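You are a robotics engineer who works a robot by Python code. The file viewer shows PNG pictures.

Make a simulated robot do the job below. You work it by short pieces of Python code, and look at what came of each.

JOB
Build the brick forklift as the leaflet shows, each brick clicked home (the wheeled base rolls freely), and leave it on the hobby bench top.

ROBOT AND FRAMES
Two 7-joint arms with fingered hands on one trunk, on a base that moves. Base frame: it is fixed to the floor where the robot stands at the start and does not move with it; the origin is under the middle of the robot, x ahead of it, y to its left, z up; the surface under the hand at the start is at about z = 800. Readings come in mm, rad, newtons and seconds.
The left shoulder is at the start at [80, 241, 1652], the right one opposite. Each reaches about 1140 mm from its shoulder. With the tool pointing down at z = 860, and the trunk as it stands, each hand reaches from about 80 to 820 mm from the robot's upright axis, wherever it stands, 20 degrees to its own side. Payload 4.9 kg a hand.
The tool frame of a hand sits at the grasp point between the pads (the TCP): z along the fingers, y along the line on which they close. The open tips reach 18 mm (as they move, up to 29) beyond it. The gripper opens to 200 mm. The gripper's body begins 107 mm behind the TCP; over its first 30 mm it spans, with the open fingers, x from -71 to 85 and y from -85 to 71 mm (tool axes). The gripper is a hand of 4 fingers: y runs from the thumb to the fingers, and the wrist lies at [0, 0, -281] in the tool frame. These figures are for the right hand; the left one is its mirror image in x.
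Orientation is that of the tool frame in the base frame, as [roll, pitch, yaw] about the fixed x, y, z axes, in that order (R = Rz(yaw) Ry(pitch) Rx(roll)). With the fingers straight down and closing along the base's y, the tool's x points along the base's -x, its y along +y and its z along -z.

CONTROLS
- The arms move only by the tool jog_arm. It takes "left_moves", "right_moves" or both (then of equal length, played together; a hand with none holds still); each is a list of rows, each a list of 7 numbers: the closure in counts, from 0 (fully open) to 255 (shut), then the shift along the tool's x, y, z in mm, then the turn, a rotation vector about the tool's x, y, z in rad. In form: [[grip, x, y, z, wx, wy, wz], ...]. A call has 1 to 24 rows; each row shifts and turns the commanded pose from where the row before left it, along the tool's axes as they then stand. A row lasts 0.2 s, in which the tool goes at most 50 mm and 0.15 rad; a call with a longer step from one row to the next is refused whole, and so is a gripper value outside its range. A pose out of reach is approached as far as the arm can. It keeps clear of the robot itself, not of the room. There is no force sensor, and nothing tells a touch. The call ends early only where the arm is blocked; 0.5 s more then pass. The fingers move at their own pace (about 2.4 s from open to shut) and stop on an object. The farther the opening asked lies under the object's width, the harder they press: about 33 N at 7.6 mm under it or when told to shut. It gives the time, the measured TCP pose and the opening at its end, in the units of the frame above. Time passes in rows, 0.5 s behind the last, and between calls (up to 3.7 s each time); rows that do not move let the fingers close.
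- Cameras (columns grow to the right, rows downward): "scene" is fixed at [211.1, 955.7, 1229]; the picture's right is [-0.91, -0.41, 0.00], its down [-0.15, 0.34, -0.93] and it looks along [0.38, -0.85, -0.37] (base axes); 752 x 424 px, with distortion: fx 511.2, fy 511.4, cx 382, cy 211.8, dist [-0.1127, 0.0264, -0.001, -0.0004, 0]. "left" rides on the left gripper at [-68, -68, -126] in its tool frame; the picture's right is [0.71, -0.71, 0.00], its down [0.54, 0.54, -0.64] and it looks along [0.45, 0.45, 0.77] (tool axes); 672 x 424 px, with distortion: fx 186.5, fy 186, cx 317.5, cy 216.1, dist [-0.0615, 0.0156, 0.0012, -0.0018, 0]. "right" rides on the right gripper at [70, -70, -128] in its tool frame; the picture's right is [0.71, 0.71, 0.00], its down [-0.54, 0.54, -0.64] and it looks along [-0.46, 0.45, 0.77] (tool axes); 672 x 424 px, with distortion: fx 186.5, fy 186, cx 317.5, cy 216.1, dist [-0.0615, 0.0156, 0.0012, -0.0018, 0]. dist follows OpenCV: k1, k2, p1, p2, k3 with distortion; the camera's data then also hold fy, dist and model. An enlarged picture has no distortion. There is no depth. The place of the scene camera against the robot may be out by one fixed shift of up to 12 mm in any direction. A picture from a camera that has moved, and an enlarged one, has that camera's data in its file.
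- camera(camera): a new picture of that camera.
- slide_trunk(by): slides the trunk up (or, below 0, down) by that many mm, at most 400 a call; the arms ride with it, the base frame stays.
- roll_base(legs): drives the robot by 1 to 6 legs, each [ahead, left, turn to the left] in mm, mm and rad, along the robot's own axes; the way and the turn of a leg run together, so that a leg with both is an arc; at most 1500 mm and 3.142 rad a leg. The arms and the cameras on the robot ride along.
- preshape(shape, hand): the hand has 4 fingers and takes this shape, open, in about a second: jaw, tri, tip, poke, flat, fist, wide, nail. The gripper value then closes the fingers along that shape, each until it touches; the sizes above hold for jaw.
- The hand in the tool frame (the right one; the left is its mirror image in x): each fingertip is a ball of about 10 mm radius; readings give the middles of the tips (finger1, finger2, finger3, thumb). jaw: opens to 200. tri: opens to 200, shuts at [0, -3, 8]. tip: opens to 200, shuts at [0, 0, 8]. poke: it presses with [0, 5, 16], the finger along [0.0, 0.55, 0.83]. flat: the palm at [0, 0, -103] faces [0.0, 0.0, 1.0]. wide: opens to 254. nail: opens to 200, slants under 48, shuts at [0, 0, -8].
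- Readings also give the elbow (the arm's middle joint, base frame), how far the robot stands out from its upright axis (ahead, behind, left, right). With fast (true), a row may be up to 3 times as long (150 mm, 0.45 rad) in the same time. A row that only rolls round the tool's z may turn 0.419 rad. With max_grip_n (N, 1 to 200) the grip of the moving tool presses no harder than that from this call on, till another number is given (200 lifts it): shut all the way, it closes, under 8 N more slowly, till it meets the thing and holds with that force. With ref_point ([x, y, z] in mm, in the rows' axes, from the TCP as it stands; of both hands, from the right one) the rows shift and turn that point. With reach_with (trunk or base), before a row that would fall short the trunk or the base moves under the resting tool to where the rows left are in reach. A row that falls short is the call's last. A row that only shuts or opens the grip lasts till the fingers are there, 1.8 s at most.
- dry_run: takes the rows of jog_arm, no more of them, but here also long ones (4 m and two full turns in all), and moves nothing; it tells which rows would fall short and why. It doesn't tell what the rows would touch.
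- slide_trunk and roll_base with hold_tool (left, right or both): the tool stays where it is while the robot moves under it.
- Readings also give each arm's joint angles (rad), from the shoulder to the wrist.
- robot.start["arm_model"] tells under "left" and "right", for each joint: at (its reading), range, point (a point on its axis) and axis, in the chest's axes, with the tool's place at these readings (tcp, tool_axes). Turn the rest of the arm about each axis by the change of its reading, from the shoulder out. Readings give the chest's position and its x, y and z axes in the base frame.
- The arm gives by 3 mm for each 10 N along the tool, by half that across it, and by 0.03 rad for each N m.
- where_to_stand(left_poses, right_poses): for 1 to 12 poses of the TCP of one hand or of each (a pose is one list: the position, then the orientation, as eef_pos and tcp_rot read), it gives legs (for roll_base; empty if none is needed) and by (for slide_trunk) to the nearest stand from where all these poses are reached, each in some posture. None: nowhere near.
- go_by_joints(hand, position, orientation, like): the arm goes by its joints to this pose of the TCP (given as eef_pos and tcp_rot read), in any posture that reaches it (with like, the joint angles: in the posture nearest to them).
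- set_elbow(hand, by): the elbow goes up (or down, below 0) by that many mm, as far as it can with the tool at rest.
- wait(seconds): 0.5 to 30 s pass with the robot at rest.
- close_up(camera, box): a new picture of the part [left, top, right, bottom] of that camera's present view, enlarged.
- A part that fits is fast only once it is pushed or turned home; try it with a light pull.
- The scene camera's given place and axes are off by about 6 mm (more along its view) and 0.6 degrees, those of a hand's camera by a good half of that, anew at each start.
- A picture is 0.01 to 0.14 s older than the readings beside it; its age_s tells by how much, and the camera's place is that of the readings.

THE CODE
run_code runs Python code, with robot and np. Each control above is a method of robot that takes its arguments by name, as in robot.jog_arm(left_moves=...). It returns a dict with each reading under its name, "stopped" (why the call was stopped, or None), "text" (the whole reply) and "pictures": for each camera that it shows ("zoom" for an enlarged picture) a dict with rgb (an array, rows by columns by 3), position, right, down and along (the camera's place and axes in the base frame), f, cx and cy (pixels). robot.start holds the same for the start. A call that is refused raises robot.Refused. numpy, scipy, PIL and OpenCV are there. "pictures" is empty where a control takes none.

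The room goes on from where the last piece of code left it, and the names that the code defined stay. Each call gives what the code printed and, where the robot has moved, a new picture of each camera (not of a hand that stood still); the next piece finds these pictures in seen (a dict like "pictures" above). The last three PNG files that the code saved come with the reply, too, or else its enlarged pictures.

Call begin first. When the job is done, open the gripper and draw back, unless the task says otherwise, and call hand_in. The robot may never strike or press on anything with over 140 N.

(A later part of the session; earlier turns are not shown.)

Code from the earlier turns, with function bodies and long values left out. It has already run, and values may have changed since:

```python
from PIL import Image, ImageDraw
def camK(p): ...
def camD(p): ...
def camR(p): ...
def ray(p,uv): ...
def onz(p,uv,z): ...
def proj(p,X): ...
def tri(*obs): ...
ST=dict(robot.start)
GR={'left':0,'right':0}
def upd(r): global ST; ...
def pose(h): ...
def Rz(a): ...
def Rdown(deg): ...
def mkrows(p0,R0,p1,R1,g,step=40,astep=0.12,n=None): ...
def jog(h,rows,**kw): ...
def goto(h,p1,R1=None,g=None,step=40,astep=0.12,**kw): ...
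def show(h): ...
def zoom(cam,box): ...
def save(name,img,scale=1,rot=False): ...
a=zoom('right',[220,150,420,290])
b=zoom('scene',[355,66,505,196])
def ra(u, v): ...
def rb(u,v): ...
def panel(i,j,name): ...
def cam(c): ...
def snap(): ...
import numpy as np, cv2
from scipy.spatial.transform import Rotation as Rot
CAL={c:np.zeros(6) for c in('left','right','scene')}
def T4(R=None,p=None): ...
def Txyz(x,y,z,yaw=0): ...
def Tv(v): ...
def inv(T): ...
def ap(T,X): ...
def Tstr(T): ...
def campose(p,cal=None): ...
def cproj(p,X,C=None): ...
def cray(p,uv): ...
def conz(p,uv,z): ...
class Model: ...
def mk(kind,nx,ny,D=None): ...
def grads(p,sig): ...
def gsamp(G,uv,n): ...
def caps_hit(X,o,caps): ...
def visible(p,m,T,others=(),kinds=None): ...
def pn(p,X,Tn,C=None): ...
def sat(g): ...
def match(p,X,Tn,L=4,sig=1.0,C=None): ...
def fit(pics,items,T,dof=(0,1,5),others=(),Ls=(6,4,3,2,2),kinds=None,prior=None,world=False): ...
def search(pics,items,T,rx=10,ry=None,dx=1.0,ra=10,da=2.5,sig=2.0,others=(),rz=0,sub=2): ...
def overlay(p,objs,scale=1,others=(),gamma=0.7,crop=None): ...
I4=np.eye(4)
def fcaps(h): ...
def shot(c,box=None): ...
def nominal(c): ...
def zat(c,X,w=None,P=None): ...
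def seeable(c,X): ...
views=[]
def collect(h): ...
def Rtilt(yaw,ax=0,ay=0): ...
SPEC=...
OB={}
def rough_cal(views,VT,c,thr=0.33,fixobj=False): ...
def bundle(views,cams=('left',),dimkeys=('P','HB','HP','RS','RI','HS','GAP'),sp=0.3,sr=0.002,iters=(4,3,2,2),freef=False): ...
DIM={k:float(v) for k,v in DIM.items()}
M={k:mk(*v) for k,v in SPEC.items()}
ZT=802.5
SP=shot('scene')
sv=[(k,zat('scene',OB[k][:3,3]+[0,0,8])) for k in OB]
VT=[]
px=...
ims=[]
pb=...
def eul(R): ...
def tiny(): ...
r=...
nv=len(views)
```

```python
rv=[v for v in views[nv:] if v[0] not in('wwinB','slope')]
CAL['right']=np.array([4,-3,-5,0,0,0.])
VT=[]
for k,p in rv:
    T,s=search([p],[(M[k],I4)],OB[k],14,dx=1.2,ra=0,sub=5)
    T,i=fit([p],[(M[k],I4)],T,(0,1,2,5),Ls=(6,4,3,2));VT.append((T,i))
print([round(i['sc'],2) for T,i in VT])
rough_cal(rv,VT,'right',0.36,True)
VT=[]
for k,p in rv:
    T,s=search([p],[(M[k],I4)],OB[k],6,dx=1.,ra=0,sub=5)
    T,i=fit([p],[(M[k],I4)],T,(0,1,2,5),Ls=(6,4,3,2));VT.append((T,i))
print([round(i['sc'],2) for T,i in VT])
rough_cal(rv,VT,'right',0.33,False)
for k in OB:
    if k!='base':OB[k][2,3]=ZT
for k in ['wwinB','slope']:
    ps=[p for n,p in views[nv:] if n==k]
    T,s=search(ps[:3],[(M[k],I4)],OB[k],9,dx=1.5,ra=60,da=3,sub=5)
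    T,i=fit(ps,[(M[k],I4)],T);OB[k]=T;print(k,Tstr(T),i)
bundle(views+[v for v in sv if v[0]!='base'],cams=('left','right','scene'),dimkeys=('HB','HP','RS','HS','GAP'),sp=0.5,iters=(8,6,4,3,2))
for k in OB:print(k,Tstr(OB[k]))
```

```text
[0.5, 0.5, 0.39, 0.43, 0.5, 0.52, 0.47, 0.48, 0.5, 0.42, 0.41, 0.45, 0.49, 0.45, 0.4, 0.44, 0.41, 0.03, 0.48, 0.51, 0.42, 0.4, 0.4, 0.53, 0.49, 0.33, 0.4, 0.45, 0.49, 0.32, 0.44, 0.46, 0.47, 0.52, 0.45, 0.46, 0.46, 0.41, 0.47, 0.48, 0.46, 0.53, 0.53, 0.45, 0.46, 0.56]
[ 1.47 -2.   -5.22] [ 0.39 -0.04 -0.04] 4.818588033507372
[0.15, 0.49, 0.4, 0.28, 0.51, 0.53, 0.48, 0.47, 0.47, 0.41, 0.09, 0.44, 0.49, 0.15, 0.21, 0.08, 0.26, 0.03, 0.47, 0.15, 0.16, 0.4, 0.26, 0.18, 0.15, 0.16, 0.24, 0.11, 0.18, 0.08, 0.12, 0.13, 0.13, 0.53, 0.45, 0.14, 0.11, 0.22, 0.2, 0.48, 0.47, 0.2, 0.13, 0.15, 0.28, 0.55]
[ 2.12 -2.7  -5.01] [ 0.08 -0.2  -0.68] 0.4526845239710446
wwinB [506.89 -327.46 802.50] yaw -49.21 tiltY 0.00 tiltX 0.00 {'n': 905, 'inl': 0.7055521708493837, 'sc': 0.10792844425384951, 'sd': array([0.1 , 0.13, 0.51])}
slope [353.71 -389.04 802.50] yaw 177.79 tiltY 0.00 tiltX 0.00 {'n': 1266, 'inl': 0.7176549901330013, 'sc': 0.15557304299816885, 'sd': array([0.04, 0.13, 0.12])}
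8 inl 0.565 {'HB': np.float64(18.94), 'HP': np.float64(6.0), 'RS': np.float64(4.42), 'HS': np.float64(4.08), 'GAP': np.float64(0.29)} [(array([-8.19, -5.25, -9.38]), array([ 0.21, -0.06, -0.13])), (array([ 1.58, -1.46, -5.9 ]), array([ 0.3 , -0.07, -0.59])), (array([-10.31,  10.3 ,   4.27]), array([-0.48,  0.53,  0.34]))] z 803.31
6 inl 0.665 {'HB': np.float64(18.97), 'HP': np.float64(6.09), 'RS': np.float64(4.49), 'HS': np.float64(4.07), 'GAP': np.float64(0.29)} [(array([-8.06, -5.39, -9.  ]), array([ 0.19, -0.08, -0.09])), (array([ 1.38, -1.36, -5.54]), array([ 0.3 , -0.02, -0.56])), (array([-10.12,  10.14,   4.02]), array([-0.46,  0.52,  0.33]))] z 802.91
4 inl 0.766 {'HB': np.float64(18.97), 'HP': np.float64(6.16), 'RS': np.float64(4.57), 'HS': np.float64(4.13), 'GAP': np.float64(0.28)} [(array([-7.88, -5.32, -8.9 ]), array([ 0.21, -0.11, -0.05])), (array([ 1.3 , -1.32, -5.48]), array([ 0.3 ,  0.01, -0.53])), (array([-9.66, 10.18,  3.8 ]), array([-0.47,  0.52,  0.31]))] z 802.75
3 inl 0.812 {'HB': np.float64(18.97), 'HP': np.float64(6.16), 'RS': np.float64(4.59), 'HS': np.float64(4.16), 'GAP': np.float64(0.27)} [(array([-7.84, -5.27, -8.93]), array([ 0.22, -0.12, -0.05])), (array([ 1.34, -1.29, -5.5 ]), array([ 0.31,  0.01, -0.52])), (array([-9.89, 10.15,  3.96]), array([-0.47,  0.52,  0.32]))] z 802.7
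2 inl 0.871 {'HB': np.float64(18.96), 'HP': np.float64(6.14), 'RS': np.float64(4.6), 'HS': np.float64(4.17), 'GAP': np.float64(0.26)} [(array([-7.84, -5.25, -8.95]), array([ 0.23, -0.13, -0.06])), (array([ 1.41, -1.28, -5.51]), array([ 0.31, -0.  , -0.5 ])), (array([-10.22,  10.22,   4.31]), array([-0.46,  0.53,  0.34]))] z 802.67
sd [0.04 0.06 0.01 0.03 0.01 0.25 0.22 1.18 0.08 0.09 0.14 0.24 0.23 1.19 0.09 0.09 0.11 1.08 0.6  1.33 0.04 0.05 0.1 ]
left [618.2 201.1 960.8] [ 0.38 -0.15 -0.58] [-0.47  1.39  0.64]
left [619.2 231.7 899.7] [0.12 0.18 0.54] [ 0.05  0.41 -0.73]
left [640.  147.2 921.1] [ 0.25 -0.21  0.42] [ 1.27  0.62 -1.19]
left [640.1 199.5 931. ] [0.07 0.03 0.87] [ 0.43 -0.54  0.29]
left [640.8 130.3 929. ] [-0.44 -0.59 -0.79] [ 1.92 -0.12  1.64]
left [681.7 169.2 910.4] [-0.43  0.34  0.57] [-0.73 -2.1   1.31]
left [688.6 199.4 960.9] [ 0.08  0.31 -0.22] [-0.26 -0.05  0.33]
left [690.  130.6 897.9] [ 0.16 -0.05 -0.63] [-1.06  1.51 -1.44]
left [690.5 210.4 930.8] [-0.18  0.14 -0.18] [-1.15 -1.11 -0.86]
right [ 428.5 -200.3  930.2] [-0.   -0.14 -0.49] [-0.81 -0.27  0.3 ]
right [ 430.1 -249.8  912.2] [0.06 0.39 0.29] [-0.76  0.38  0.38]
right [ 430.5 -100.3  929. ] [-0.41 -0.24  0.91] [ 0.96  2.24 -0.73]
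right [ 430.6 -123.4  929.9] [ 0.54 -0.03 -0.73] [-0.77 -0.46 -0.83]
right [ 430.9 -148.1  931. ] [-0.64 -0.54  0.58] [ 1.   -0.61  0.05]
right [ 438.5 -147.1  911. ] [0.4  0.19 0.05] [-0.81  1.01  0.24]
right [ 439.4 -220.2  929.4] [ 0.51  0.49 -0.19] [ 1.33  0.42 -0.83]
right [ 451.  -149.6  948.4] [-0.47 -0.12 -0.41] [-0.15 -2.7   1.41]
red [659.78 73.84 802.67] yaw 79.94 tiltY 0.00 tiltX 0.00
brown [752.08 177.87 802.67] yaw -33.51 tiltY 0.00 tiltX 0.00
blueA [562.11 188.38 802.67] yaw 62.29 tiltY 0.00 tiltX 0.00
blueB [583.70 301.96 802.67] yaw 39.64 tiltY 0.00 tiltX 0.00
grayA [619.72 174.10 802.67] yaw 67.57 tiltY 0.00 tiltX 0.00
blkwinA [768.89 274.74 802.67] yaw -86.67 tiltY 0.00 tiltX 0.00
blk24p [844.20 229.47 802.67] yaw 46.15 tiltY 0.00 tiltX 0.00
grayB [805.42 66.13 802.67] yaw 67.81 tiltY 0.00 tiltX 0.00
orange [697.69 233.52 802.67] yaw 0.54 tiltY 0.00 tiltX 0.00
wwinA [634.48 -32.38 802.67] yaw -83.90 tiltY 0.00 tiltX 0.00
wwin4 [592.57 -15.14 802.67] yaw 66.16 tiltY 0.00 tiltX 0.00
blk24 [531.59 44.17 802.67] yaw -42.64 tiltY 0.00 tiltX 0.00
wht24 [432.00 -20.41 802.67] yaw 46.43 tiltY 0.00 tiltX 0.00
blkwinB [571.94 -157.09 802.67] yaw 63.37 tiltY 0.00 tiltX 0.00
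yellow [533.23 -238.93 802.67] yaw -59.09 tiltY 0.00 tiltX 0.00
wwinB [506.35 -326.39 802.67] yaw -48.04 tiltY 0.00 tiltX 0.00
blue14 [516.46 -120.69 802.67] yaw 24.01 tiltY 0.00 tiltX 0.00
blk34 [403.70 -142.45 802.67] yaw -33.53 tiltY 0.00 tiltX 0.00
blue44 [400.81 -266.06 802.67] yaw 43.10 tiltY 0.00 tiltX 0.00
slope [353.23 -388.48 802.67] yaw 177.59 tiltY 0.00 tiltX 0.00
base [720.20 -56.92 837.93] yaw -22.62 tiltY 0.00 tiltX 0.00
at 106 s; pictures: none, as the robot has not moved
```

```python
CAL['right']=np.array([1.5,-1.5,-5.5,0.005,0,0.])
VT=[]
for k,p in rv:
    T,s=search([p],[(M[k],I4)],OB[k],14,dx=1.2,ra=0,sub=5)
    T,i=fit([p],[(M[k],I4)],T,(0,1,2,5),Ls=(6,4,3,2));VT.append((T,i))
for k in sorted(set(k for k,p in rv)):
    print(k)
    for (n,p),(T,i) in zip(rv,VT):
        if n==k: print('   ',np.round(p['tp']),Tstr(T)[:38],round(i['sc'],2))
```

```text
blk24
    [ 438. -147.  911.] [534.89 42.97 802.65] yaw -43.02 tiltY 0.47
    [ 431. -148.  931.] [533.40 43.05 802.98] yaw -43.15 tiltY 0.45
    [ 430. -100.  929.] [532.45 43.08 803.81] yaw -43.11 tiltY 0.47
blk34
    [ 439. -220.  929.] [404.56 -143.76 802.86] yaw -34.09 til 0.4
    [ 438. -147.  911.] [405.22 -142.80 802.81] yaw -34.05 til 0.41
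    [ 431. -123.  930.] [404.74 -141.56 801.98] yaw -34.13 til 0.39
    [ 451. -150.  948.] [402.84 -142.57 802.24] yaw -33.94 til 0.4
    [ 430. -250.  912.] [403.15 -142.41 803.10] yaw -34.02 til 0.33
    [ 428. -200.  930.] [403.88 -141.35 802.54] yaw -33.99 til 0.45
    [ 431. -148.  931.] [404.08 -142.50 803.76] yaw -34.03 til 0.4
    [ 430. -100.  929.] [402.88 -142.37 803.99] yaw -34.09 til 0.44
blkwinB
    [ 439. -220.  929.] [572.70 -159.93 802.88] yaw 62.84 tilt 0.51
    [ 431. -123.  930.] [574.49 -157.30 798.29] yaw 62.80 tilt 0.42
    [ 451. -150.  948.] [571.12 -158.63 801.85] yaw 63.01 tilt 0.53
    [ 428. -200.  930.] [571.93 -157.61 801.92] yaw 62.96 tilt 0.4
    [ 430. -100.  929.] [570.77 -158.29 804.54] yaw 62.94 tilt 0.55
blue14
    [ 439. -220.  929.] [517.66 -122.90 802.85] yaw 23.53 tilt 0.49
    [ 438. -147.  911.] [518.13 -122.00 803.08] yaw 23.52 tilt 0.48
    [ 431. -123.  930.] [517.66 -120.99 802.17] yaw 23.50 tilt 0.45
    [ 451. -150.  948.] [516.53 -121.41 800.29] yaw 23.34 tilt 0.45
    [ 428. -200.  930.] [516.67 -120.68 802.84] yaw 23.39 tilt 0.42
    [ 431. -148.  931.] [516.84 -121.79 803.71] yaw 23.48 tilt 0.46
    [ 430. -100.  929.] [515.67 -121.46 804.44] yaw 23.48 tilt 0.53
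blue44
    [ 439. -220.  929.] [398.74 -254.80 802.38] yaw 42.77 tilt 0.43
    [ 438. -147.  911.] [399.40 -253.59 802.76] yaw 42.77 tilt 0.41
    [ 431. -123.  930.] [398.79 -252.56 801.54] yaw 42.78 tilt 0.44
    [ 451. -150.  948.] [397.20 -253.54 802.12] yaw 42.91 tilt 0.4
    [ 430. -250.  912.] [397.31 -253.50 802.77] yaw 42.87 tilt 0.41
    [ 428. -200.  930.] [397.95 -252.25 802.39] yaw 42.84 tilt 0.46
    [ 431. -148.  931.] [398.12 -253.48 803.59] yaw 42.83 tilt 0.47
    [ 430. -100.  929.] [396.87 -253.42 804.19] yaw 42.79 tilt 0.46
blueA
    [ 439. -220.  929.] [566.33 185.83 803.07] yaw 61.81 tiltY 0.53
red
    [ 438. -147.  911.] [662.82 71.19 802.85] yaw 79.59 tiltY  0.42
    [ 431. -123.  930.] [678.93 81.30 782.82] yaw 81.69 tiltY  0.03
wht24
    [ 438. -147.  911.] [434.50 -20.95 802.77] yaw 46.05 tiltY 0.48
    [ 431. -123.  930.] [434.24 -19.67 801.58] yaw 45.95 tiltY 0.49
    [ 451. -150.  948.] [432.12 -20.17 800.62] yaw 46.08 tiltY 0.47
    [ 428. -200.  930.] [433.15 -19.80 802.45] yaw 45.96 tiltY 0.45
    [ 431. -148.  931.] [433.30 -20.70 803.37] yaw 45.82 tiltY 0.52
    [ 430. -100.  929.] [432.30 -20.50 803.86] yaw 45.89 tiltY 0.48
yellow
    [ 439. -220.  929.] [530.59 -229.37 802.31] yaw -59.71 til 0.51
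    [ 451. -150.  948.] [528.83 -228.23 801.33] yaw -59.58 til 0.51
    [ 430. -250.  912.] [529.15 -228.30 802.33] yaw -59.63 til 0.49
    [ 428. -200.  930.] [529.43 -227.23 801.51] yaw -59.68 til 0.49
    [ 431. -148.  931.] [529.56 -228.54 802.36] yaw -59.73 til 0.46
    [ 430. -100.  929.] [528.73 -228.74 803.60] yaw -59.84 til 0.53
at 106 s; pictures: none, as the robot has not moved
```

```python
for k in sorted(set(k for k,p in rv)):
    Ts=[T for (n,p),(T,i) in zip(rv,VT) if n==k and i['sc']>0.3]
    OB[k]=Txyz(*np.mean([T[:2,3] for T in Ts],0),802.6,np.mean([np.degrees(np.arctan2(T[1,0],T[0,0])) for T in Ts]))
OB['red']=Txyz(661.8,70,802.6,80);OB['blueA']=Txyz(565,186.5,802.6,62.1)
for k in ['wwinB','slope']:
    ps=[p for n,p in views[nv:] if n==k]
    T,s=search(ps[:1],[(M[k],I4)],OB[k],15,dx=1.5,ra=60,da=3,sub=5)
    T,i=fit(ps[:1],[(M[k],I4)],T);OB[k]=T;print(k,Tstr(T),i)
svv=[v for v in sv if v[0] not in('base','wwinA','wwin4','grayB','orange')];VT=[]
for k,p in svv:
    T,s=search([p],[(M[k],I4)],OB[k],18,dx=1.2,ra=0,sub=4)
    T,i=fit([p],[(M[k],I4)],T,(0,1,2,5),Ls=(5,3,2));VT.append((T,i))
print([round(i['sc'],2) for T,i in VT])
rough_cal(svv,VT,'scene',0.3,True)
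bundle(views+svv,cams=('left','right','scene'),dimkeys=('HB','HP','RS','HS','GAP'),sp=0.5,iters=(10,8,6,4,3,2))
ZT=OB['red'][2,3];DIM={k:float(v) for k,v in DIM.items()};M={k:mk(*v) for k,v in SPEC.items()}
for k,p in sv:
    if k in('base','wwinA','wwin4','grayB','orange'):
        T=OB[k].copy()
        if k!='base':T[2,3]=ZT
        T,s=search([p],[(M[k],I4)],T,8,dx=1,ra=2,da=1,sub=3)
        T,i=fit([p],[(M[k],I4)],T,(0,1,2,5) if k=='base' else (0,1,5));OB[k]=T
for k in OB:print(k,Tstr(OB[k]))
```

```text
wwinB [510.41 -319.43 802.67] yaw -102.76 tiltY 0.00 tiltX 0.00 {'n': 231, 'inl': 0.8502397890321695, 'sc': 0.19974003100163798, 'sd': array([0.12, 0.17, 0.9 ])}
slope [352.17 -381.74 802.67] yaw 177.10 tiltY 0.00 tiltX 0.00 {'n': 364, 'inl': 0.8630598422247164, 'sc': 0.3434096331321816, 'sd': array([0.04, 0.07, 0.09])}
[0.51, 0.49, 0.49, 0.49, 0.44, 0.49, 0.39, 0.43, 0.46, 0.46, 0.48, 0.21, 0.49, 0.44, 0.4, 0.36]
[-10.85   3.43   4.37] [-0.07  0.17  0.31] 7.8624847433086
10 inl 0.551 {'HB': np.float64(19.0), 'HP': np.float64(5.91), 'RS': np.float64(4.18), 'HS': np.float64(3.92), 'GAP': np.float64(0.27)} [(array([-7.61, -5.53, -9.03]), array([ 0.24, -0.09,  0.3 ])), (array([ 1.74, -0.86, -5.61]), array([0.31, 0.06, 0.08])), (array([-6.58,  7.44,  5.05]), array([-0.15,  0.34,  0.09]))] z 802.57
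8 inl 0.589 {'HB': np.float64(19.02), 'HP': np.float64(5.96), 'RS': np.float64(4.17), 'HS': np.float64(3.81), 'GAP': np.float64(0.26)} [(array([-7.54, -5.61, -8.73]), array([ 0.23, -0.08,  0.35])), (array([ 1.92, -0.76, -5.35]), array([0.33, 0.03, 0.07])), (array([-6.07,  8.21,  4.91]), array([-0.15,  0.36,  0.06]))] z 802.19
6 inl 0.719 {'HB': np.float64(19.01), 'HP': np.float64(6.03), 'RS': np.float64(4.4), 'HS': np.float64(3.96), 'GAP': np.float64(0.27)} [(array([-7.57, -5.67, -8.71]), array([ 0.21, -0.07,  0.34])), (array([ 2.03, -0.75, -5.48]), array([0.32, 0.01, 0.07])), (array([-6.09,  8.11,  5.03]), array([-0.16,  0.36,  0.06]))] z 802.43
4 inl 0.85 {'HB': np.float64(18.98), 'HP': np.float64(6.06), 'RS': np.float64(4.56), 'HS': np.float64(4.14), 'GAP': np.float64(0.27)} [(array([-7.57, -5.61, -8.73]), array([ 0.21, -0.07,  0.32])), (array([ 2.01, -0.73, -5.58]), array([0.32, 0.02, 0.07])), (array([-6.16,  8.05,  5.19]), array([-0.16,  0.35,  0.07]))] z 802.63
3 inl 0.886 {'HB': np.float64(18.96), 'HP': np.float64(6.05), 'RS': np.float64(4.59), 'HS': np.float64(4.18), 'GAP': np.float64(0.27)} [(array([-7.57, -5.56, -8.73]), array([ 0.22, -0.08,  0.31])), (array([ 2.  , -0.72, -5.57]), array([0.32, 0.02, 0.07])), (array([-6.41,  8.05,  5.25]), array([-0.16,  0.35,  0.08]))] z 802.64
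2 inl 0.915 {'HB': np.float64(18.94), 'HP': np.float64(6.04), 'RS': np.float64(4.61), 'HS': np.float64(4.2), 'GAP': np.float64(0.26)} [(array([-7.58, -5.55, -8.66]), array([ 0.22, -0.08,  0.3 ])), (array([ 2.02, -0.7 , -5.46]), array([0.33, 0.02, 0.07])), (array([-6.62,  8.15,  5.24]), array([-0.16,  0.34,  0.09]))] z 802.56
sd [0.04 0.05 0.01 0.03 0.01 0.22 0.21 1.15 0.08 0.08 0.12 0.22 0.21 1.15 0.08 0.08 0.11 0.91 0.53 1.22 0.03 0.04 0.09]
left [618.2 201.1 960.8] [ 0.43  0.01 -0.68] [-1.07  0.11  0.58]
left [619.2 231.7 899.7] [0.34 0.26 0.54] [-0.6   0.42 -0.28]
left [640.  147.2 921.1] [ 0.36 -0.12  0.77] [ 0.62  0.9  -1.65]
left [640.1 199.5 931. ] [-0.06 -0.24  0.91] [ 0.95 -0.12 -0.03]
left [640.8 130.3 929. ] [-0.51 -0.54 -0.91] [ 1.72 -0.26  1.61]
left [681.7 169.2 910.4] [-0.5   0.35  0.65] [-0.43 -1.78  0.83]
left [688.6 199.4 960.9] [ 0.04  0.35 -0.21] [-0.04  0.13  0.75]
left [690.  130.6 897.9] [ 0.07 -0.42 -0.8 ] [-1.12  0.73 -0.93]
left [690.5 210.4 930.8] [-0.17  0.35 -0.27] [-0.03 -0.14 -0.89]
right [ 428.5 -200.3  930.2] [-0.33  0.15 -0.54] [-0.98  0.07  0.16]
right [ 430.1 -249.8  912.2] [-0.1   0.01  0.28] [-0.25 -0.34  0.06]
right [ 430.5 -100.3  929. ] [-0.03  0.35  1.25] [ 0.83  0.98 -0.91]
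right [ 430.6 -123.4  929.9] [ 0.57 -0.22 -0.86] [-0.35 -0.31 -0.72]
right [ 430.9 -148.1  931. ] [-0.45 -0.44  0.7 ] [ 0.87 -0.51  0.1 ]
right [ 438.5 -147.1  911. ] [ 0.25 -0.01 -0.14] [-0.71  1.44 -0.08]
right [ 439.4 -220.2  929.4] [ 0.65  0.17 -0.08] [ 0.87  0.92 -0.33]
right [ 451.  -149.6  948.4] [-0.56 -0.01 -0.62] [-0.29 -2.26  1.72]
red [661.52 70.84 802.56] yaw 79.84 tiltY 0.00 tiltX 0.00
brown [752.11 177.37 802.64] yaw -33.88 tiltY 0.00 tiltX 0.00
blueA [566.07 187.07 802.56] yaw 61.81 tiltY 0.00 tiltX 0.00
blueB [584.54 302.46 802.64] yaw 39.28 tiltY 0.00 tiltX 0.00
grayA [619.73 174.45 802.64] yaw 67.21 tiltY 0.00 tiltX 0.00
blkwinA [769.48 274.04 802.64] yaw -87.00 tiltY 0.00 tiltX 0.00
blk24p [844.58 228.33 802.64] yaw 45.76 tiltY 0.00 tiltX 0.00
grayB [804.08 66.33 802.56] yaw 66.89 tiltY 0.00 tiltX 0.00
orange [698.11 233.31 802.56] yaw -0.91 tiltY 0.00 tiltX 0.00
wwinA [632.11 -27.59 802.56] yaw -84.17 tiltY 0.00 tiltX 0.00
wwin4 [590.51 -10.10 802.56] yaw 66.06 tiltY 0.00 tiltX 0.00
blk24 [533.69 42.98 802.56] yaw -43.20 tiltY 0.00 tiltX 0.00
wht24 [433.47 -20.57 802.56] yaw 45.87 tiltY 0.00 tiltX 0.00
blkwinB [572.11 -158.71 802.56] yaw 62.84 tiltY 0.00 tiltX 0.00
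yellow [529.49 -228.15 802.56] yaw -59.78 tiltY 0.00 tiltX 0.00
wwinB [510.59 -318.90 802.64] yaw -106.12 tiltY 0.00 tiltX 0.00
blue14 [516.98 -121.70 802.56] yaw 23.44 tiltY 0.00 tiltX 0.00
blk34 [403.97 -142.32 802.56] yaw -34.10 tiltY 0.00 tiltX 0.00
blue44 [398.00 -253.30 802.56] yaw 42.75 tiltY 0.00 tiltX 0.00
slope [351.50 -380.38 802.64] yaw 177.16 tiltY 0.00 tiltX 0.00
base [720.28 -59.10 835.47] yaw -22.86 tiltY 0.00 tiltX 0.00
at 106 s; pictures: none, as the robot has not moved
```

```python
ps=[p for n,p in views[nv:] if n=='wwinB']
T,s=search(ps[:2],[(M['wwinB'],I4)],Txyz(506,-319,ZT,0),12,dx=1.5,ra=90,da=3,sub=4);T,i=fit(ps,[(M['wwinB'],I4)],T);OB['wwinB']=T;print(Tstr(T),i)
tc=[conz(SP,(u/2,v/2),ZT) for u,v in [(1193,373),(150,815),(0,512),(1005,326)]];print(tc)
LF=[conz(SP,(u/2,v/2),ZT) for u,v in [(803,391),(1003,330),(755,347)]];print(LF)
def plan(extra=None,name='a.png'):
    s=0.9;W,H=1350,900
    im=Image.new('RGB',(W,H),'white');d=ImageDraw.Draw(im)
    f=lambda X:(800-X[1]*s,H-20-(X[0]+30)*s*0.9999)
    for x in range(0,1000,100):d.line([f([x,900]),f([x,-600])],fill=(225,225,225));d.text(f([x,880]),str(x),fill='gray')
    for y in range(-500,900,100):d.line([f([0,y]),f([1000,y])],fill=(225,225,225));d.text(f([0,y]),str(y),fill='gray')
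    d.line([f(tc[3]),f(tc[0]),f(tc[0]+(tc[1]-tc[0])*1.3)],fill='brown',width=2)
    d.line([f(LF[2]),f(LF[0]),f(LF[1])],fill='purple',width=3)
    for k,T in OB.items():
        a,b=SPEC[k][1]*8,SPEC[k][2]*8
        d.polygon([f(ap(T,np.array([sx*a,sy*b,0.]))) for sx,sy in[(1,1),(1,-1),(-1,-1),(-1,1)]],outline='red' if SPEC[k][0]=='window' else 'black');d.text(f(T[:3,3]),k,fill='blue')
    im.save(name)
plan()
```

```text
[506.16 -316.32 802.56] yaw 42.35 tiltY 0.00 tiltX 0.00 {'n': 923, 'inl': 0.7470981684845184, 'sc': 0.24798442177877153, 'sd': array([0.05, 0.04, 0.21])}
[array([ 204.09, -421.86,  802.56]), array([717.05, 708.87, 802.56]), array([1217.99,  513.21,  802.56]), array([ 480.55, -526.66,  802.56])]
[array([ 646.72, -131.84,  802.56]), array([ 478.81, -504.23,  802.56]), array([ 774.87, -267.69,  802.56])]
at 106 s; pictures: a.png
```

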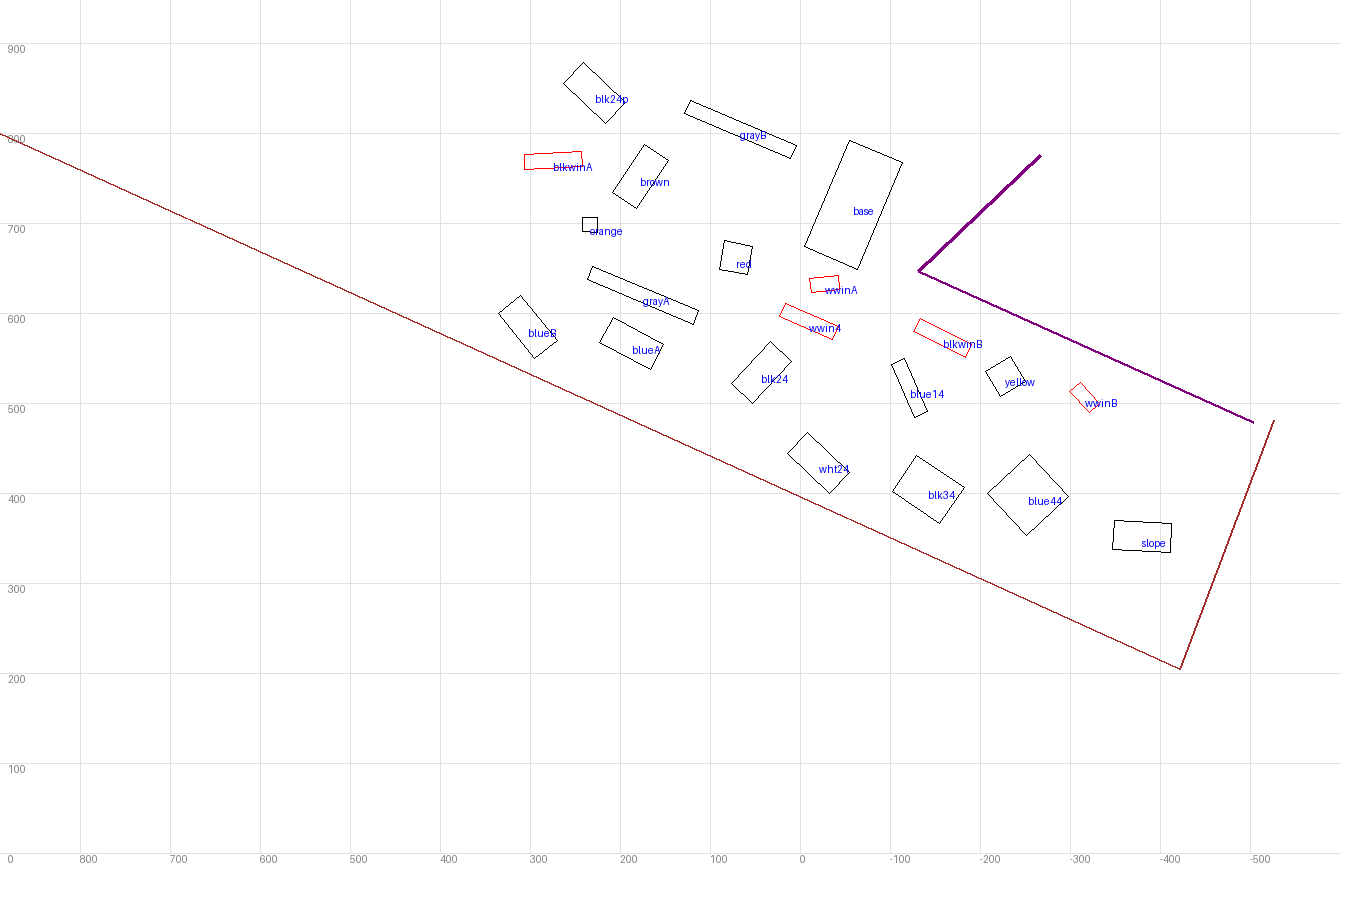

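```python
PL=shot('left');PR=shot('right')
for n,uv in dict(basket=(368,148),basketnear=(362,133),drawer=(513,132),drawer2=(488,178),basefoot=(420,28),wall=(430,190)).items(): print(n,conz(PL,uv,0))
print(conz(PL,(553,272),720),conz(PL,(312,265),ZT))
z=shot('right',[0,0,336,130]);z2=shot('left',[330,0,672,280])
save('a.png',np.hstack([z['rgb'][:420],z2['rgb'][:420]]))
```

```text
basket [365.11 814.47   0.  ]
basketnear [392.02 709.25  -0.  ]
drawer [-565.19  932.16    0.  ]
drawer2 [-505.55 1259.26    0.  ]
basefoot [ 61.14 289.15   0.  ]
wall [ -75.53 1260.94    0.  ]
[-367.66 1368.26  720.  ] [743.86 871.97 802.56]
at 106 s; pictures: a.png
```

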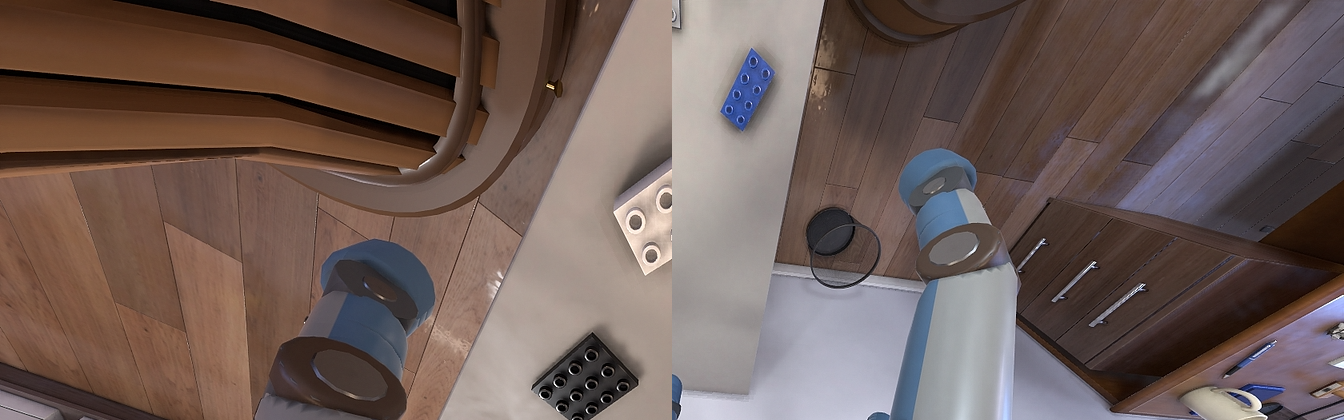

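```python
U=np.array([np.cos(np.radians(-24)),np.sin(np.radians(-24)),0]);V=np.array([-U[1],U[0],0])
def uv_(X): return np.array([X[:3]@U,X[:3]@V])
goto('right',[400,-330,1000],Rdown(-120));show('right')
upd(robot.preshape(shape='fist',hand='left'));GR['left']=255;print(ST['left_opening'],ST['left_fingertips'])
goto('left',[480,330,1130],Rot.from_euler('y',-25,degrees=True).as_matrix()@Rdown(-60));show('left');print(ST['left_elbow'])
d=V*360-U*5
r=upd(robot.roll_base(legs=[[float(d[0]),float(d[1]),0.0]]));print(r['text'])
```

```text
right [ 401.1 -329.8 1001. ] [  -0.26    0.   -119.67] open 199.8 q [-0.2  -0.29  0.37  2.11  0.11 -1.84  0.39] t 108.2
0.1 [[17.9, 9.2, -50.1], [4.0, -4.6, -19.0], [-20.5, -12.2, -41.2], [0.0, 19.0, -68.4]]
left [ 479.  330. 1129.] [ 21.63 -11.92 -62.54] open 0.1 q [ 0.12 -0.28  0.15  2.38  0.15 -1.68  0.3 ] t 111.9
[-4.8, 236.9, 1212.0]
time: 114.8
left_eef_pos: [619.6, 669.4, 1128.8]
left_tcp_rot: [2.762, 0.215, 2.052]
left_opening: 0.1
left_shape: fist
left_fingertips: [[15.2, 5.5, -88.2], [0.2, -19.1, -36.0], [-20.9, -2.7, -69.8], [-0.2, 10.5, -91.7]]
left_joint angles: [0.126, -0.283, 0.155, 2.381, 0.155, -1.676, 0.305]
left_elbow: [131.8, 574.2, 1211.1]
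right_eef_pos: [543.2, 6.9, 1000.1]
right_tcp_rot: [-3.137, 0.003, 1.054]
right_opening: 199.8
right_shape: jaw
right_fingertips: [[109.2, 0.5, 8.0], [0.2, 109.3, 8.2], [-108.6, -0.3, 8.1], [-0.5, -110.0, 7.8]]
right_joint angles: [-0.199, -0.288, 0.37, 2.108, 0.106, -1.841, 0.389]
right_elbow: [137.4, 61.4, 1215.3]
trunk travel left (down, up): [-670.0, 170.0]
robot x, y, heading: [140.3, 333.7, 0.004]
stands out: [512.0, 300.0, 401.0, 439.0]
chest position: [145.0, 337.9, 1650.7]
chest axes: [[1.0, 0.0023, -0.0017], [-0.0023, 1.0, -0.0005], [0.0017, 0.0005, 1.0]]
at 115 s; pictures: scene, right, left
```

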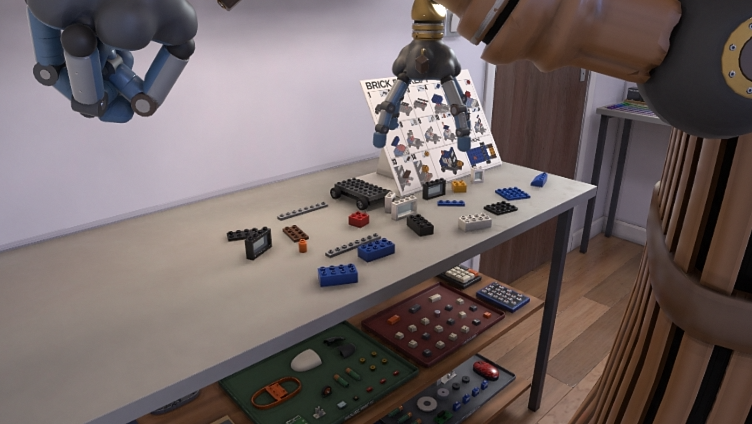

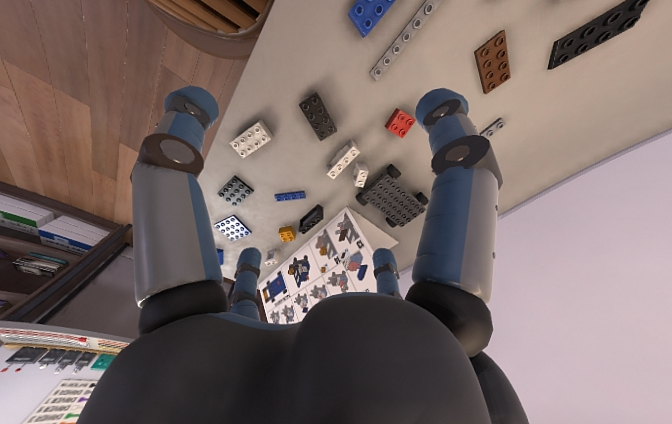

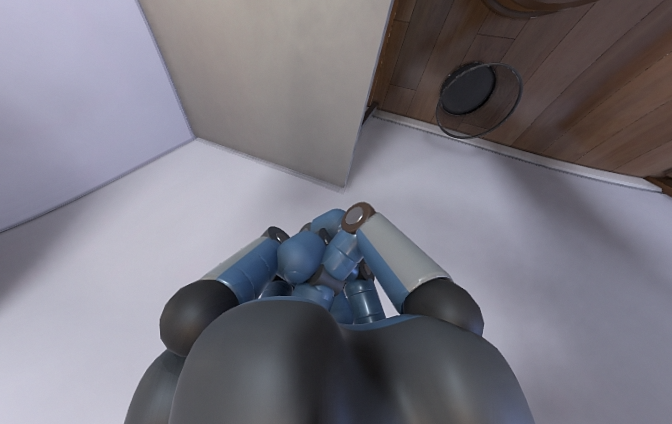

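```python
upd(robot.preshape(shape='jaw',hand='left'));jog('left',[[215,0,0,0,0,0,0]]*2)
upd(robot.slide_trunk(by=-90));show('left');show('right')
goto('right',[640,200,940],Rdown(-100));goto('right',[749,440,900],Rdown(-60));show('right');print(ST['right_elbow'])
upd(robot.preshape(shape='tip',hand='right'));GR['right']=0
def ortho(p,O,ex,ey,xr,yr,s=4,gamma=0.8):
    xs=np.arange(xr[0],xr[1],1/s);ys=np.arange(yr[0],yr[1],1/s);gx,gy=np.meshgrid(xs,ys)
    uv=cproj(p,O+gx.reshape(-1,1)*ex+gy.reshape(-1,1)*ey).astype(np.float32).reshape(*gx.shape,2)
    I=cv2.remap(p['rgb'],uv[...,0],uv[...,1],cv2.INTER_CUBIC)
    return np.ascontiguousarray((255*(I/255.)**gamma).astype(np.uint8))
def grid(I,xr,yr,s,step=10):
    J=I.copy()
    for x in np.arange(np.ceil(xr[0]/step)*step,xr[1],step):
        u=int((x-xr[0])*s);cv2.line(J,(u,0),(u,I.shape[0]),(255,255,0) if x else (255,0,0),1);cv2.putText(I,'%d'%x,(u+1,10),0,0.33,(0,0,0));cv2.putText(J,'%d'%x,(u+1,10),0,0.33,(0,0,0))
    for y in np.arange(np.ceil(yr[0]/step)*step,yr[1],step):
        v=int((y-yr[0])*s);cv2.line(J,(0,v),(I.shape[1],v),(255,255,0) if y else (255,0,0),1);cv2.putText(I,'%d'%y,(1,v-1),0,0.33,(0,0,0));cv2.putText(J,'%d'%y,(1,v-1),0,0.33,(0,0,0))
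    return cv2.addWeighted(I,0.65,J,0.35,0)
def g_of(w): return int(round(255*(1-w/200)))
ims=[]
for w in [78,62,32,16]:
    jog('right',[[g_of(w),0,0,0,0,0,0]]*3);print(w,ST['right_opening'],ST['right_fingertips'])
    p,R=pose('right');z=zat('scene',p+[0,0,45],170)
    ims.append(grid(ortho(z,p,R[:,1],R[:,2],(-90,90),(-90,30),4),(-90,90),(-90,30),4))
save('a.png',np.vstack([np.hstack(ims[:2]),np.hstack(ims[2:])]))
```

```text
left [ 620.6  668.  1040.5] [ 21.81 -12.2  -62.43] open 29.8 q [ 0.13 -0.28  0.15  2.38  0.15 -1.68  0.3 ] t 121.7
right [542.1   6.8 910.2] [  -0.26   -0.17 -119.61] open 199.8 q [-0.19 -0.29  0.37  2.1   0.11 -1.84  0.39] t 121.7
right [751.5 441.3 900.5] [ -0.15  -0.17 -60.19] open 199.8 q [-0.56  0.41 -0.03  1.31  0.01 -1.71  0.07] t 125.2
[404.9, 209.8, 1169.1]
78 76.2 [[146.5, 0.3, -13.4], [-0.2, 47.6, 8.4], [-144.9, -1.3, -13.9], [-1.4, -47.6, 8.3]]
62 61.8 [[146.5, 0.3, -13.4], [0.1, 40.1, 8.5], [-144.9, -1.3, -13.9], [0.4, -40.3, 7.9]]
32 33.3 [[144.7, 0.2, -11.0], [0.0, 25.7, 7.4], [-145.0, 0.0, -12.3], [0.3, -25.5, 7.7]]
16 14.4 [[145.5, 0.2, -12.2], [-0.4, 17.4, 7.6], [-146.2, 0.3, -12.5], [-0.5, -17.0, 8.2]]
at 134 s; pictures: scene, right, left, a.png
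```

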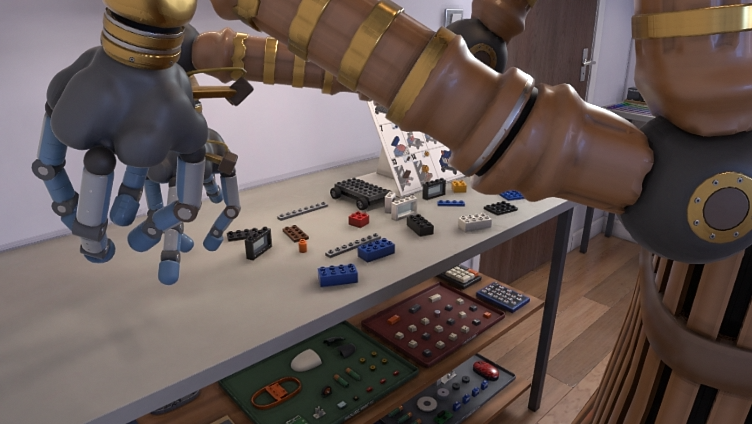

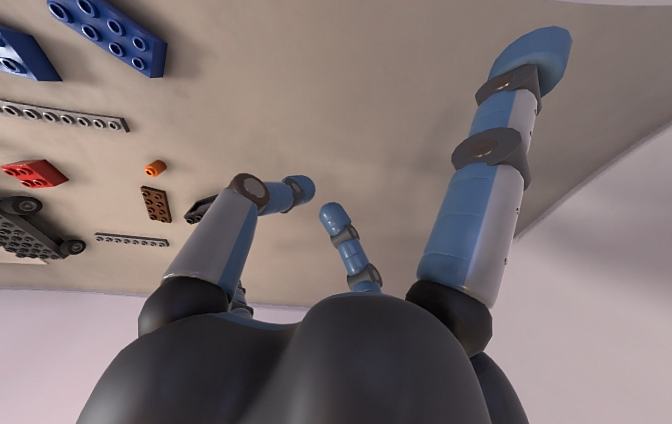

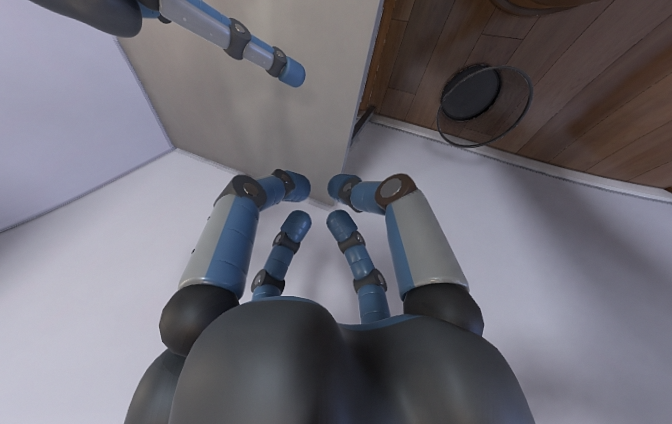

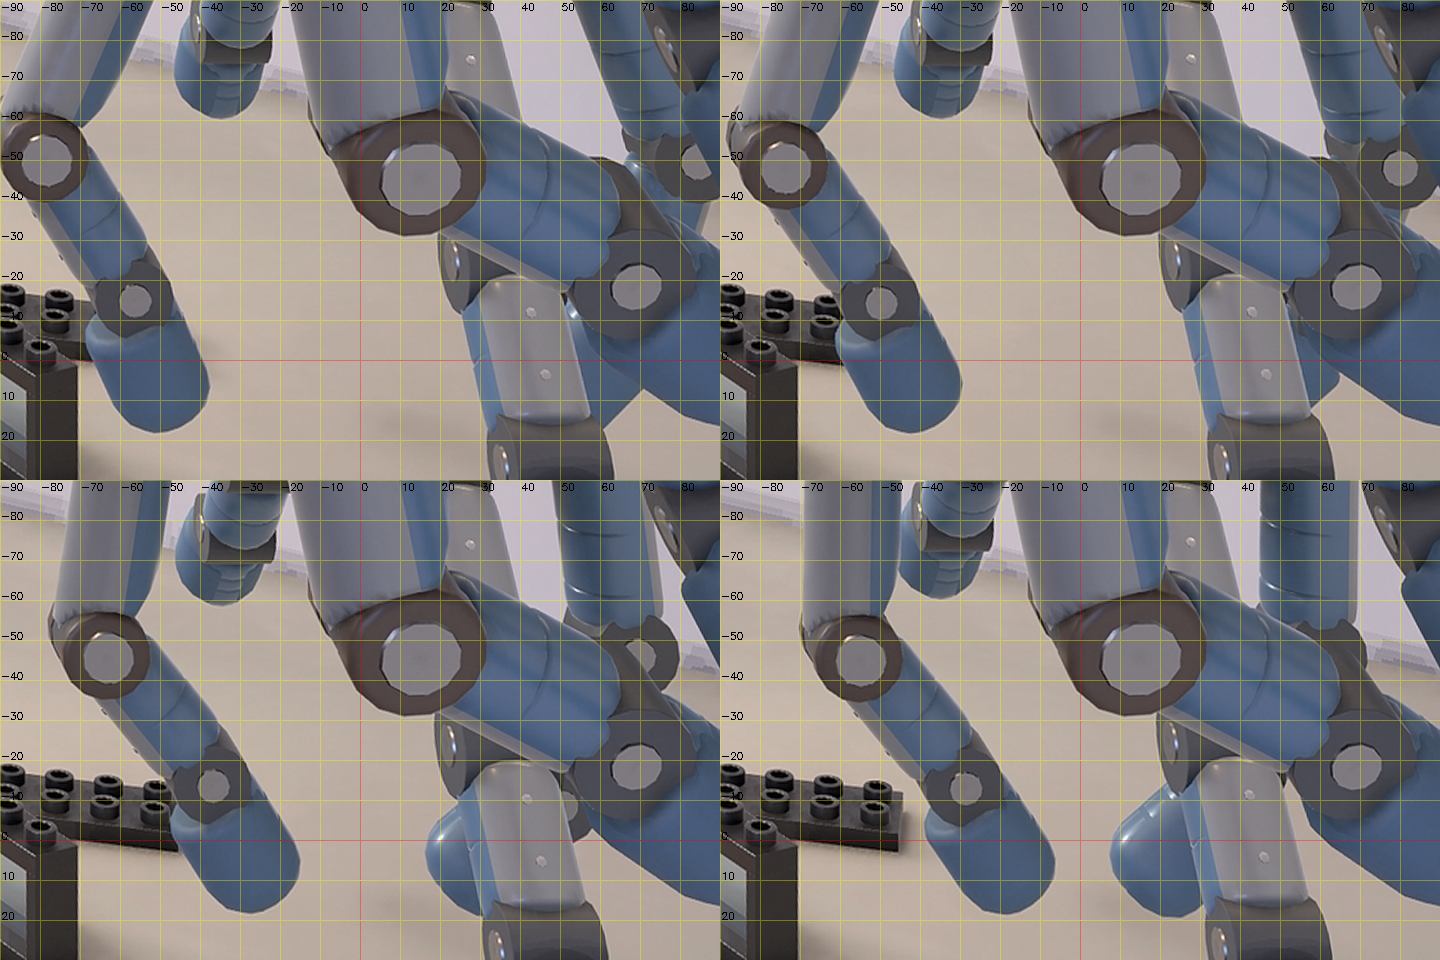

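```python
goto('right',[700,60,960],Rdown(-150));show('right')
r=upd(robot.go_by_joints(hand='left',position=[430,760,1330],orientation=eul(Rot.from_euler('y',-70,degrees=True).as_matrix()@Rdown(-90)))) if False else None
for pos,R in [([600,560,1330],Rot.from_euler('y',-80,degrees=True).as_matrix()@Rdown(-90)),([300,690,760],Rdown(-90)),([100,700,760],Rdown(-90))]:
    p0,R0=pose('left');print(robot.dry_run(left_moves=mkrows(p0,R0,np.array(pos,float),R,215,n=12))['text'])
a['cam']='right';a['tR']=Rdown(-71.14);b['cam']='scene'
def ctri(*obs):
    A=np.zeros((3,3));bb=np.zeros(3)
    for p,uv in obs:
        o,d=cray(p,uv);Mx=np.eye(3)-np.outer(d,d);A+=Mx;bb+=Mx@o
    return np.linalg.solve(A,bb)
BL=ctri((a,ra(219,797)),(b,rb(566,842)));TLi=ctri((a,ra(110,150)),(b,rb(345,175)));BR=ctri((a,ra(1184,745)),(b,rb(1212,637)))
print(uv_(BL),BL,uv_(TLi),TLi,uv_(BR),uv_(OB['base'][:3,3]))
z=zat('right',OB['base'][:3,3],150)
T,s=search([z],[(M['base'],I4)],OB['base'],5,dx=1,ra=2,da=1,sub=5)
T,i=fit([z],[(M['base'],I4)],T,(0,1,2,5));print(Tstr(T),i);OB['base']=T
save('a.png',overlay(z,[(M['base'],T)],1.5))
```

```text
right [700.5  61.4 959.5] [   0.15    0.29 -149.92] open 14.6 q [-0.25  0.09  0.34  1.89 -0.03 -1.96  0.94] t 137.7
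left hand would fall short: row 3, 4, 5, 6, 7, 8, 9, 10, 11, 12 (row 3: joint 4 at its end (1 is at the shoulder); short by 6.0 mm and 0.017 rad; the last pose is in reach with the trunk moved by 150.0 mm; with reach_with the robot looks for a place from which the rows are in reach)
left fingertips at the last pose, as now bent (base frame): [[607.0, 534.0, 1327.0], [612.0, 559.0, 1352.0], [607.0, 584.0, 1327.0], [603.0, 559.0, 1303.0]]
every row is in reach
left fingertips at the last pose, as now bent (base frame): [[300.0, 665.0, 750.0], [325.0, 690.0, 750.0], [300.0, 715.0, 750.0], [275.0, 690.0, 750.0]]
every row is in reach
left fingertips at the last pose, as now bent (base frame): [[100.0, 674.0, 750.0], [125.0, 699.0, 750.0], [100.0, 724.0, 750.0], [75.0, 699.0, 750.0]]
[630.76 155.78] [ 639.59 -114.24  808.1 ] [766.69 149.43] [ 761.18 -175.33 1040.29] [ 639.86 -265.67] [682.05 238.97]
[719.11 -61.76 834.54] yaw -22.89 tiltY 0.00 tiltX 0.00 {'n': 953, 'inl': 0.9439867898784448, 'sc': 0.430120936631343, 'sd': array([0.16, 0.27, 0.36, 0.08])}
at 138 s; pictures: scene, right, a.png
```

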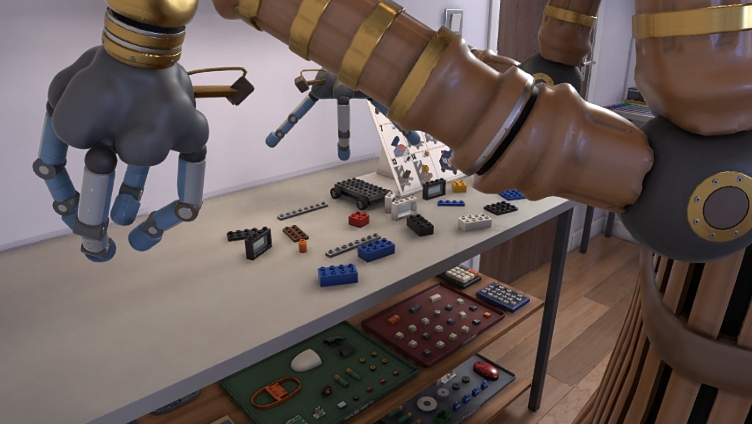

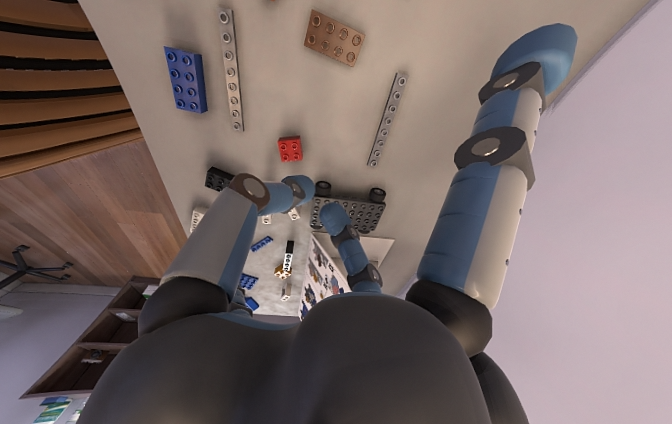

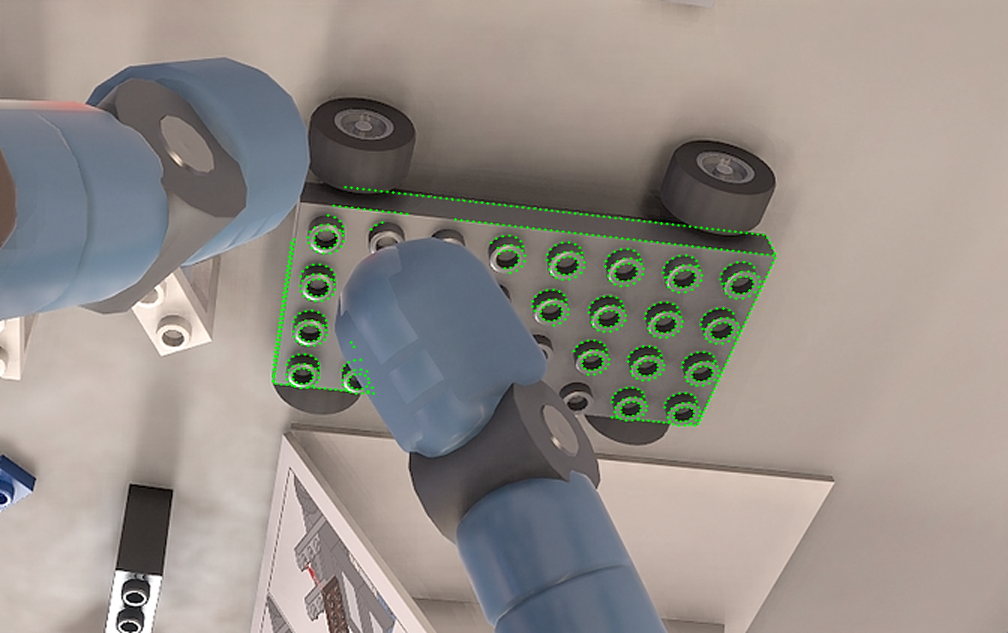

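```python
goto('left',[330,720,850],Rdown(-90));goto('left',[120,740,760],Rdown(-90));show('left');print(ST['left_elbow'])
upd(robot.preshape(shape='jaw',hand='right'));jog('right',[[250,0,0,0,0,0,0]]*3);print(ST['right_fingertips'])
B=OB['base'];c=ap(B,np.array([0,16,0.]))
goto('right',[c[0]+15,c[1]+40,890],Rdown(-158));goto('right',[c[0],c[1],870],Rdown(-158),step=15);show('right')
z=zat('scene',[c[0],c[1],880],250);save('a.png',z['rgb'],1.3)
```

```text
left [122.2 737.9 758.2] [ -0.32   0.29 -90.33] open 29.9 q [ 0.09 -1.04  0.39  1.94  0.4  -0.97 -0.53] t 142.5
[-145.4, 560.8, 1303.3]
[[26.4, 0.0, 8.5], [-0.5, 26.4, 8.9], [-27.1, -0.5, 9.7], [-0.3, -24.0, 9.5]]
right [726.5 -47.9 872. ] [   0.26    0.17 -158.11] open 3.4 q [-0.1   0.16  0.44  1.58 -0.07 -1.73  0.85] t 152.0
at 152 s; pictures: scene, right, left, a.png
```

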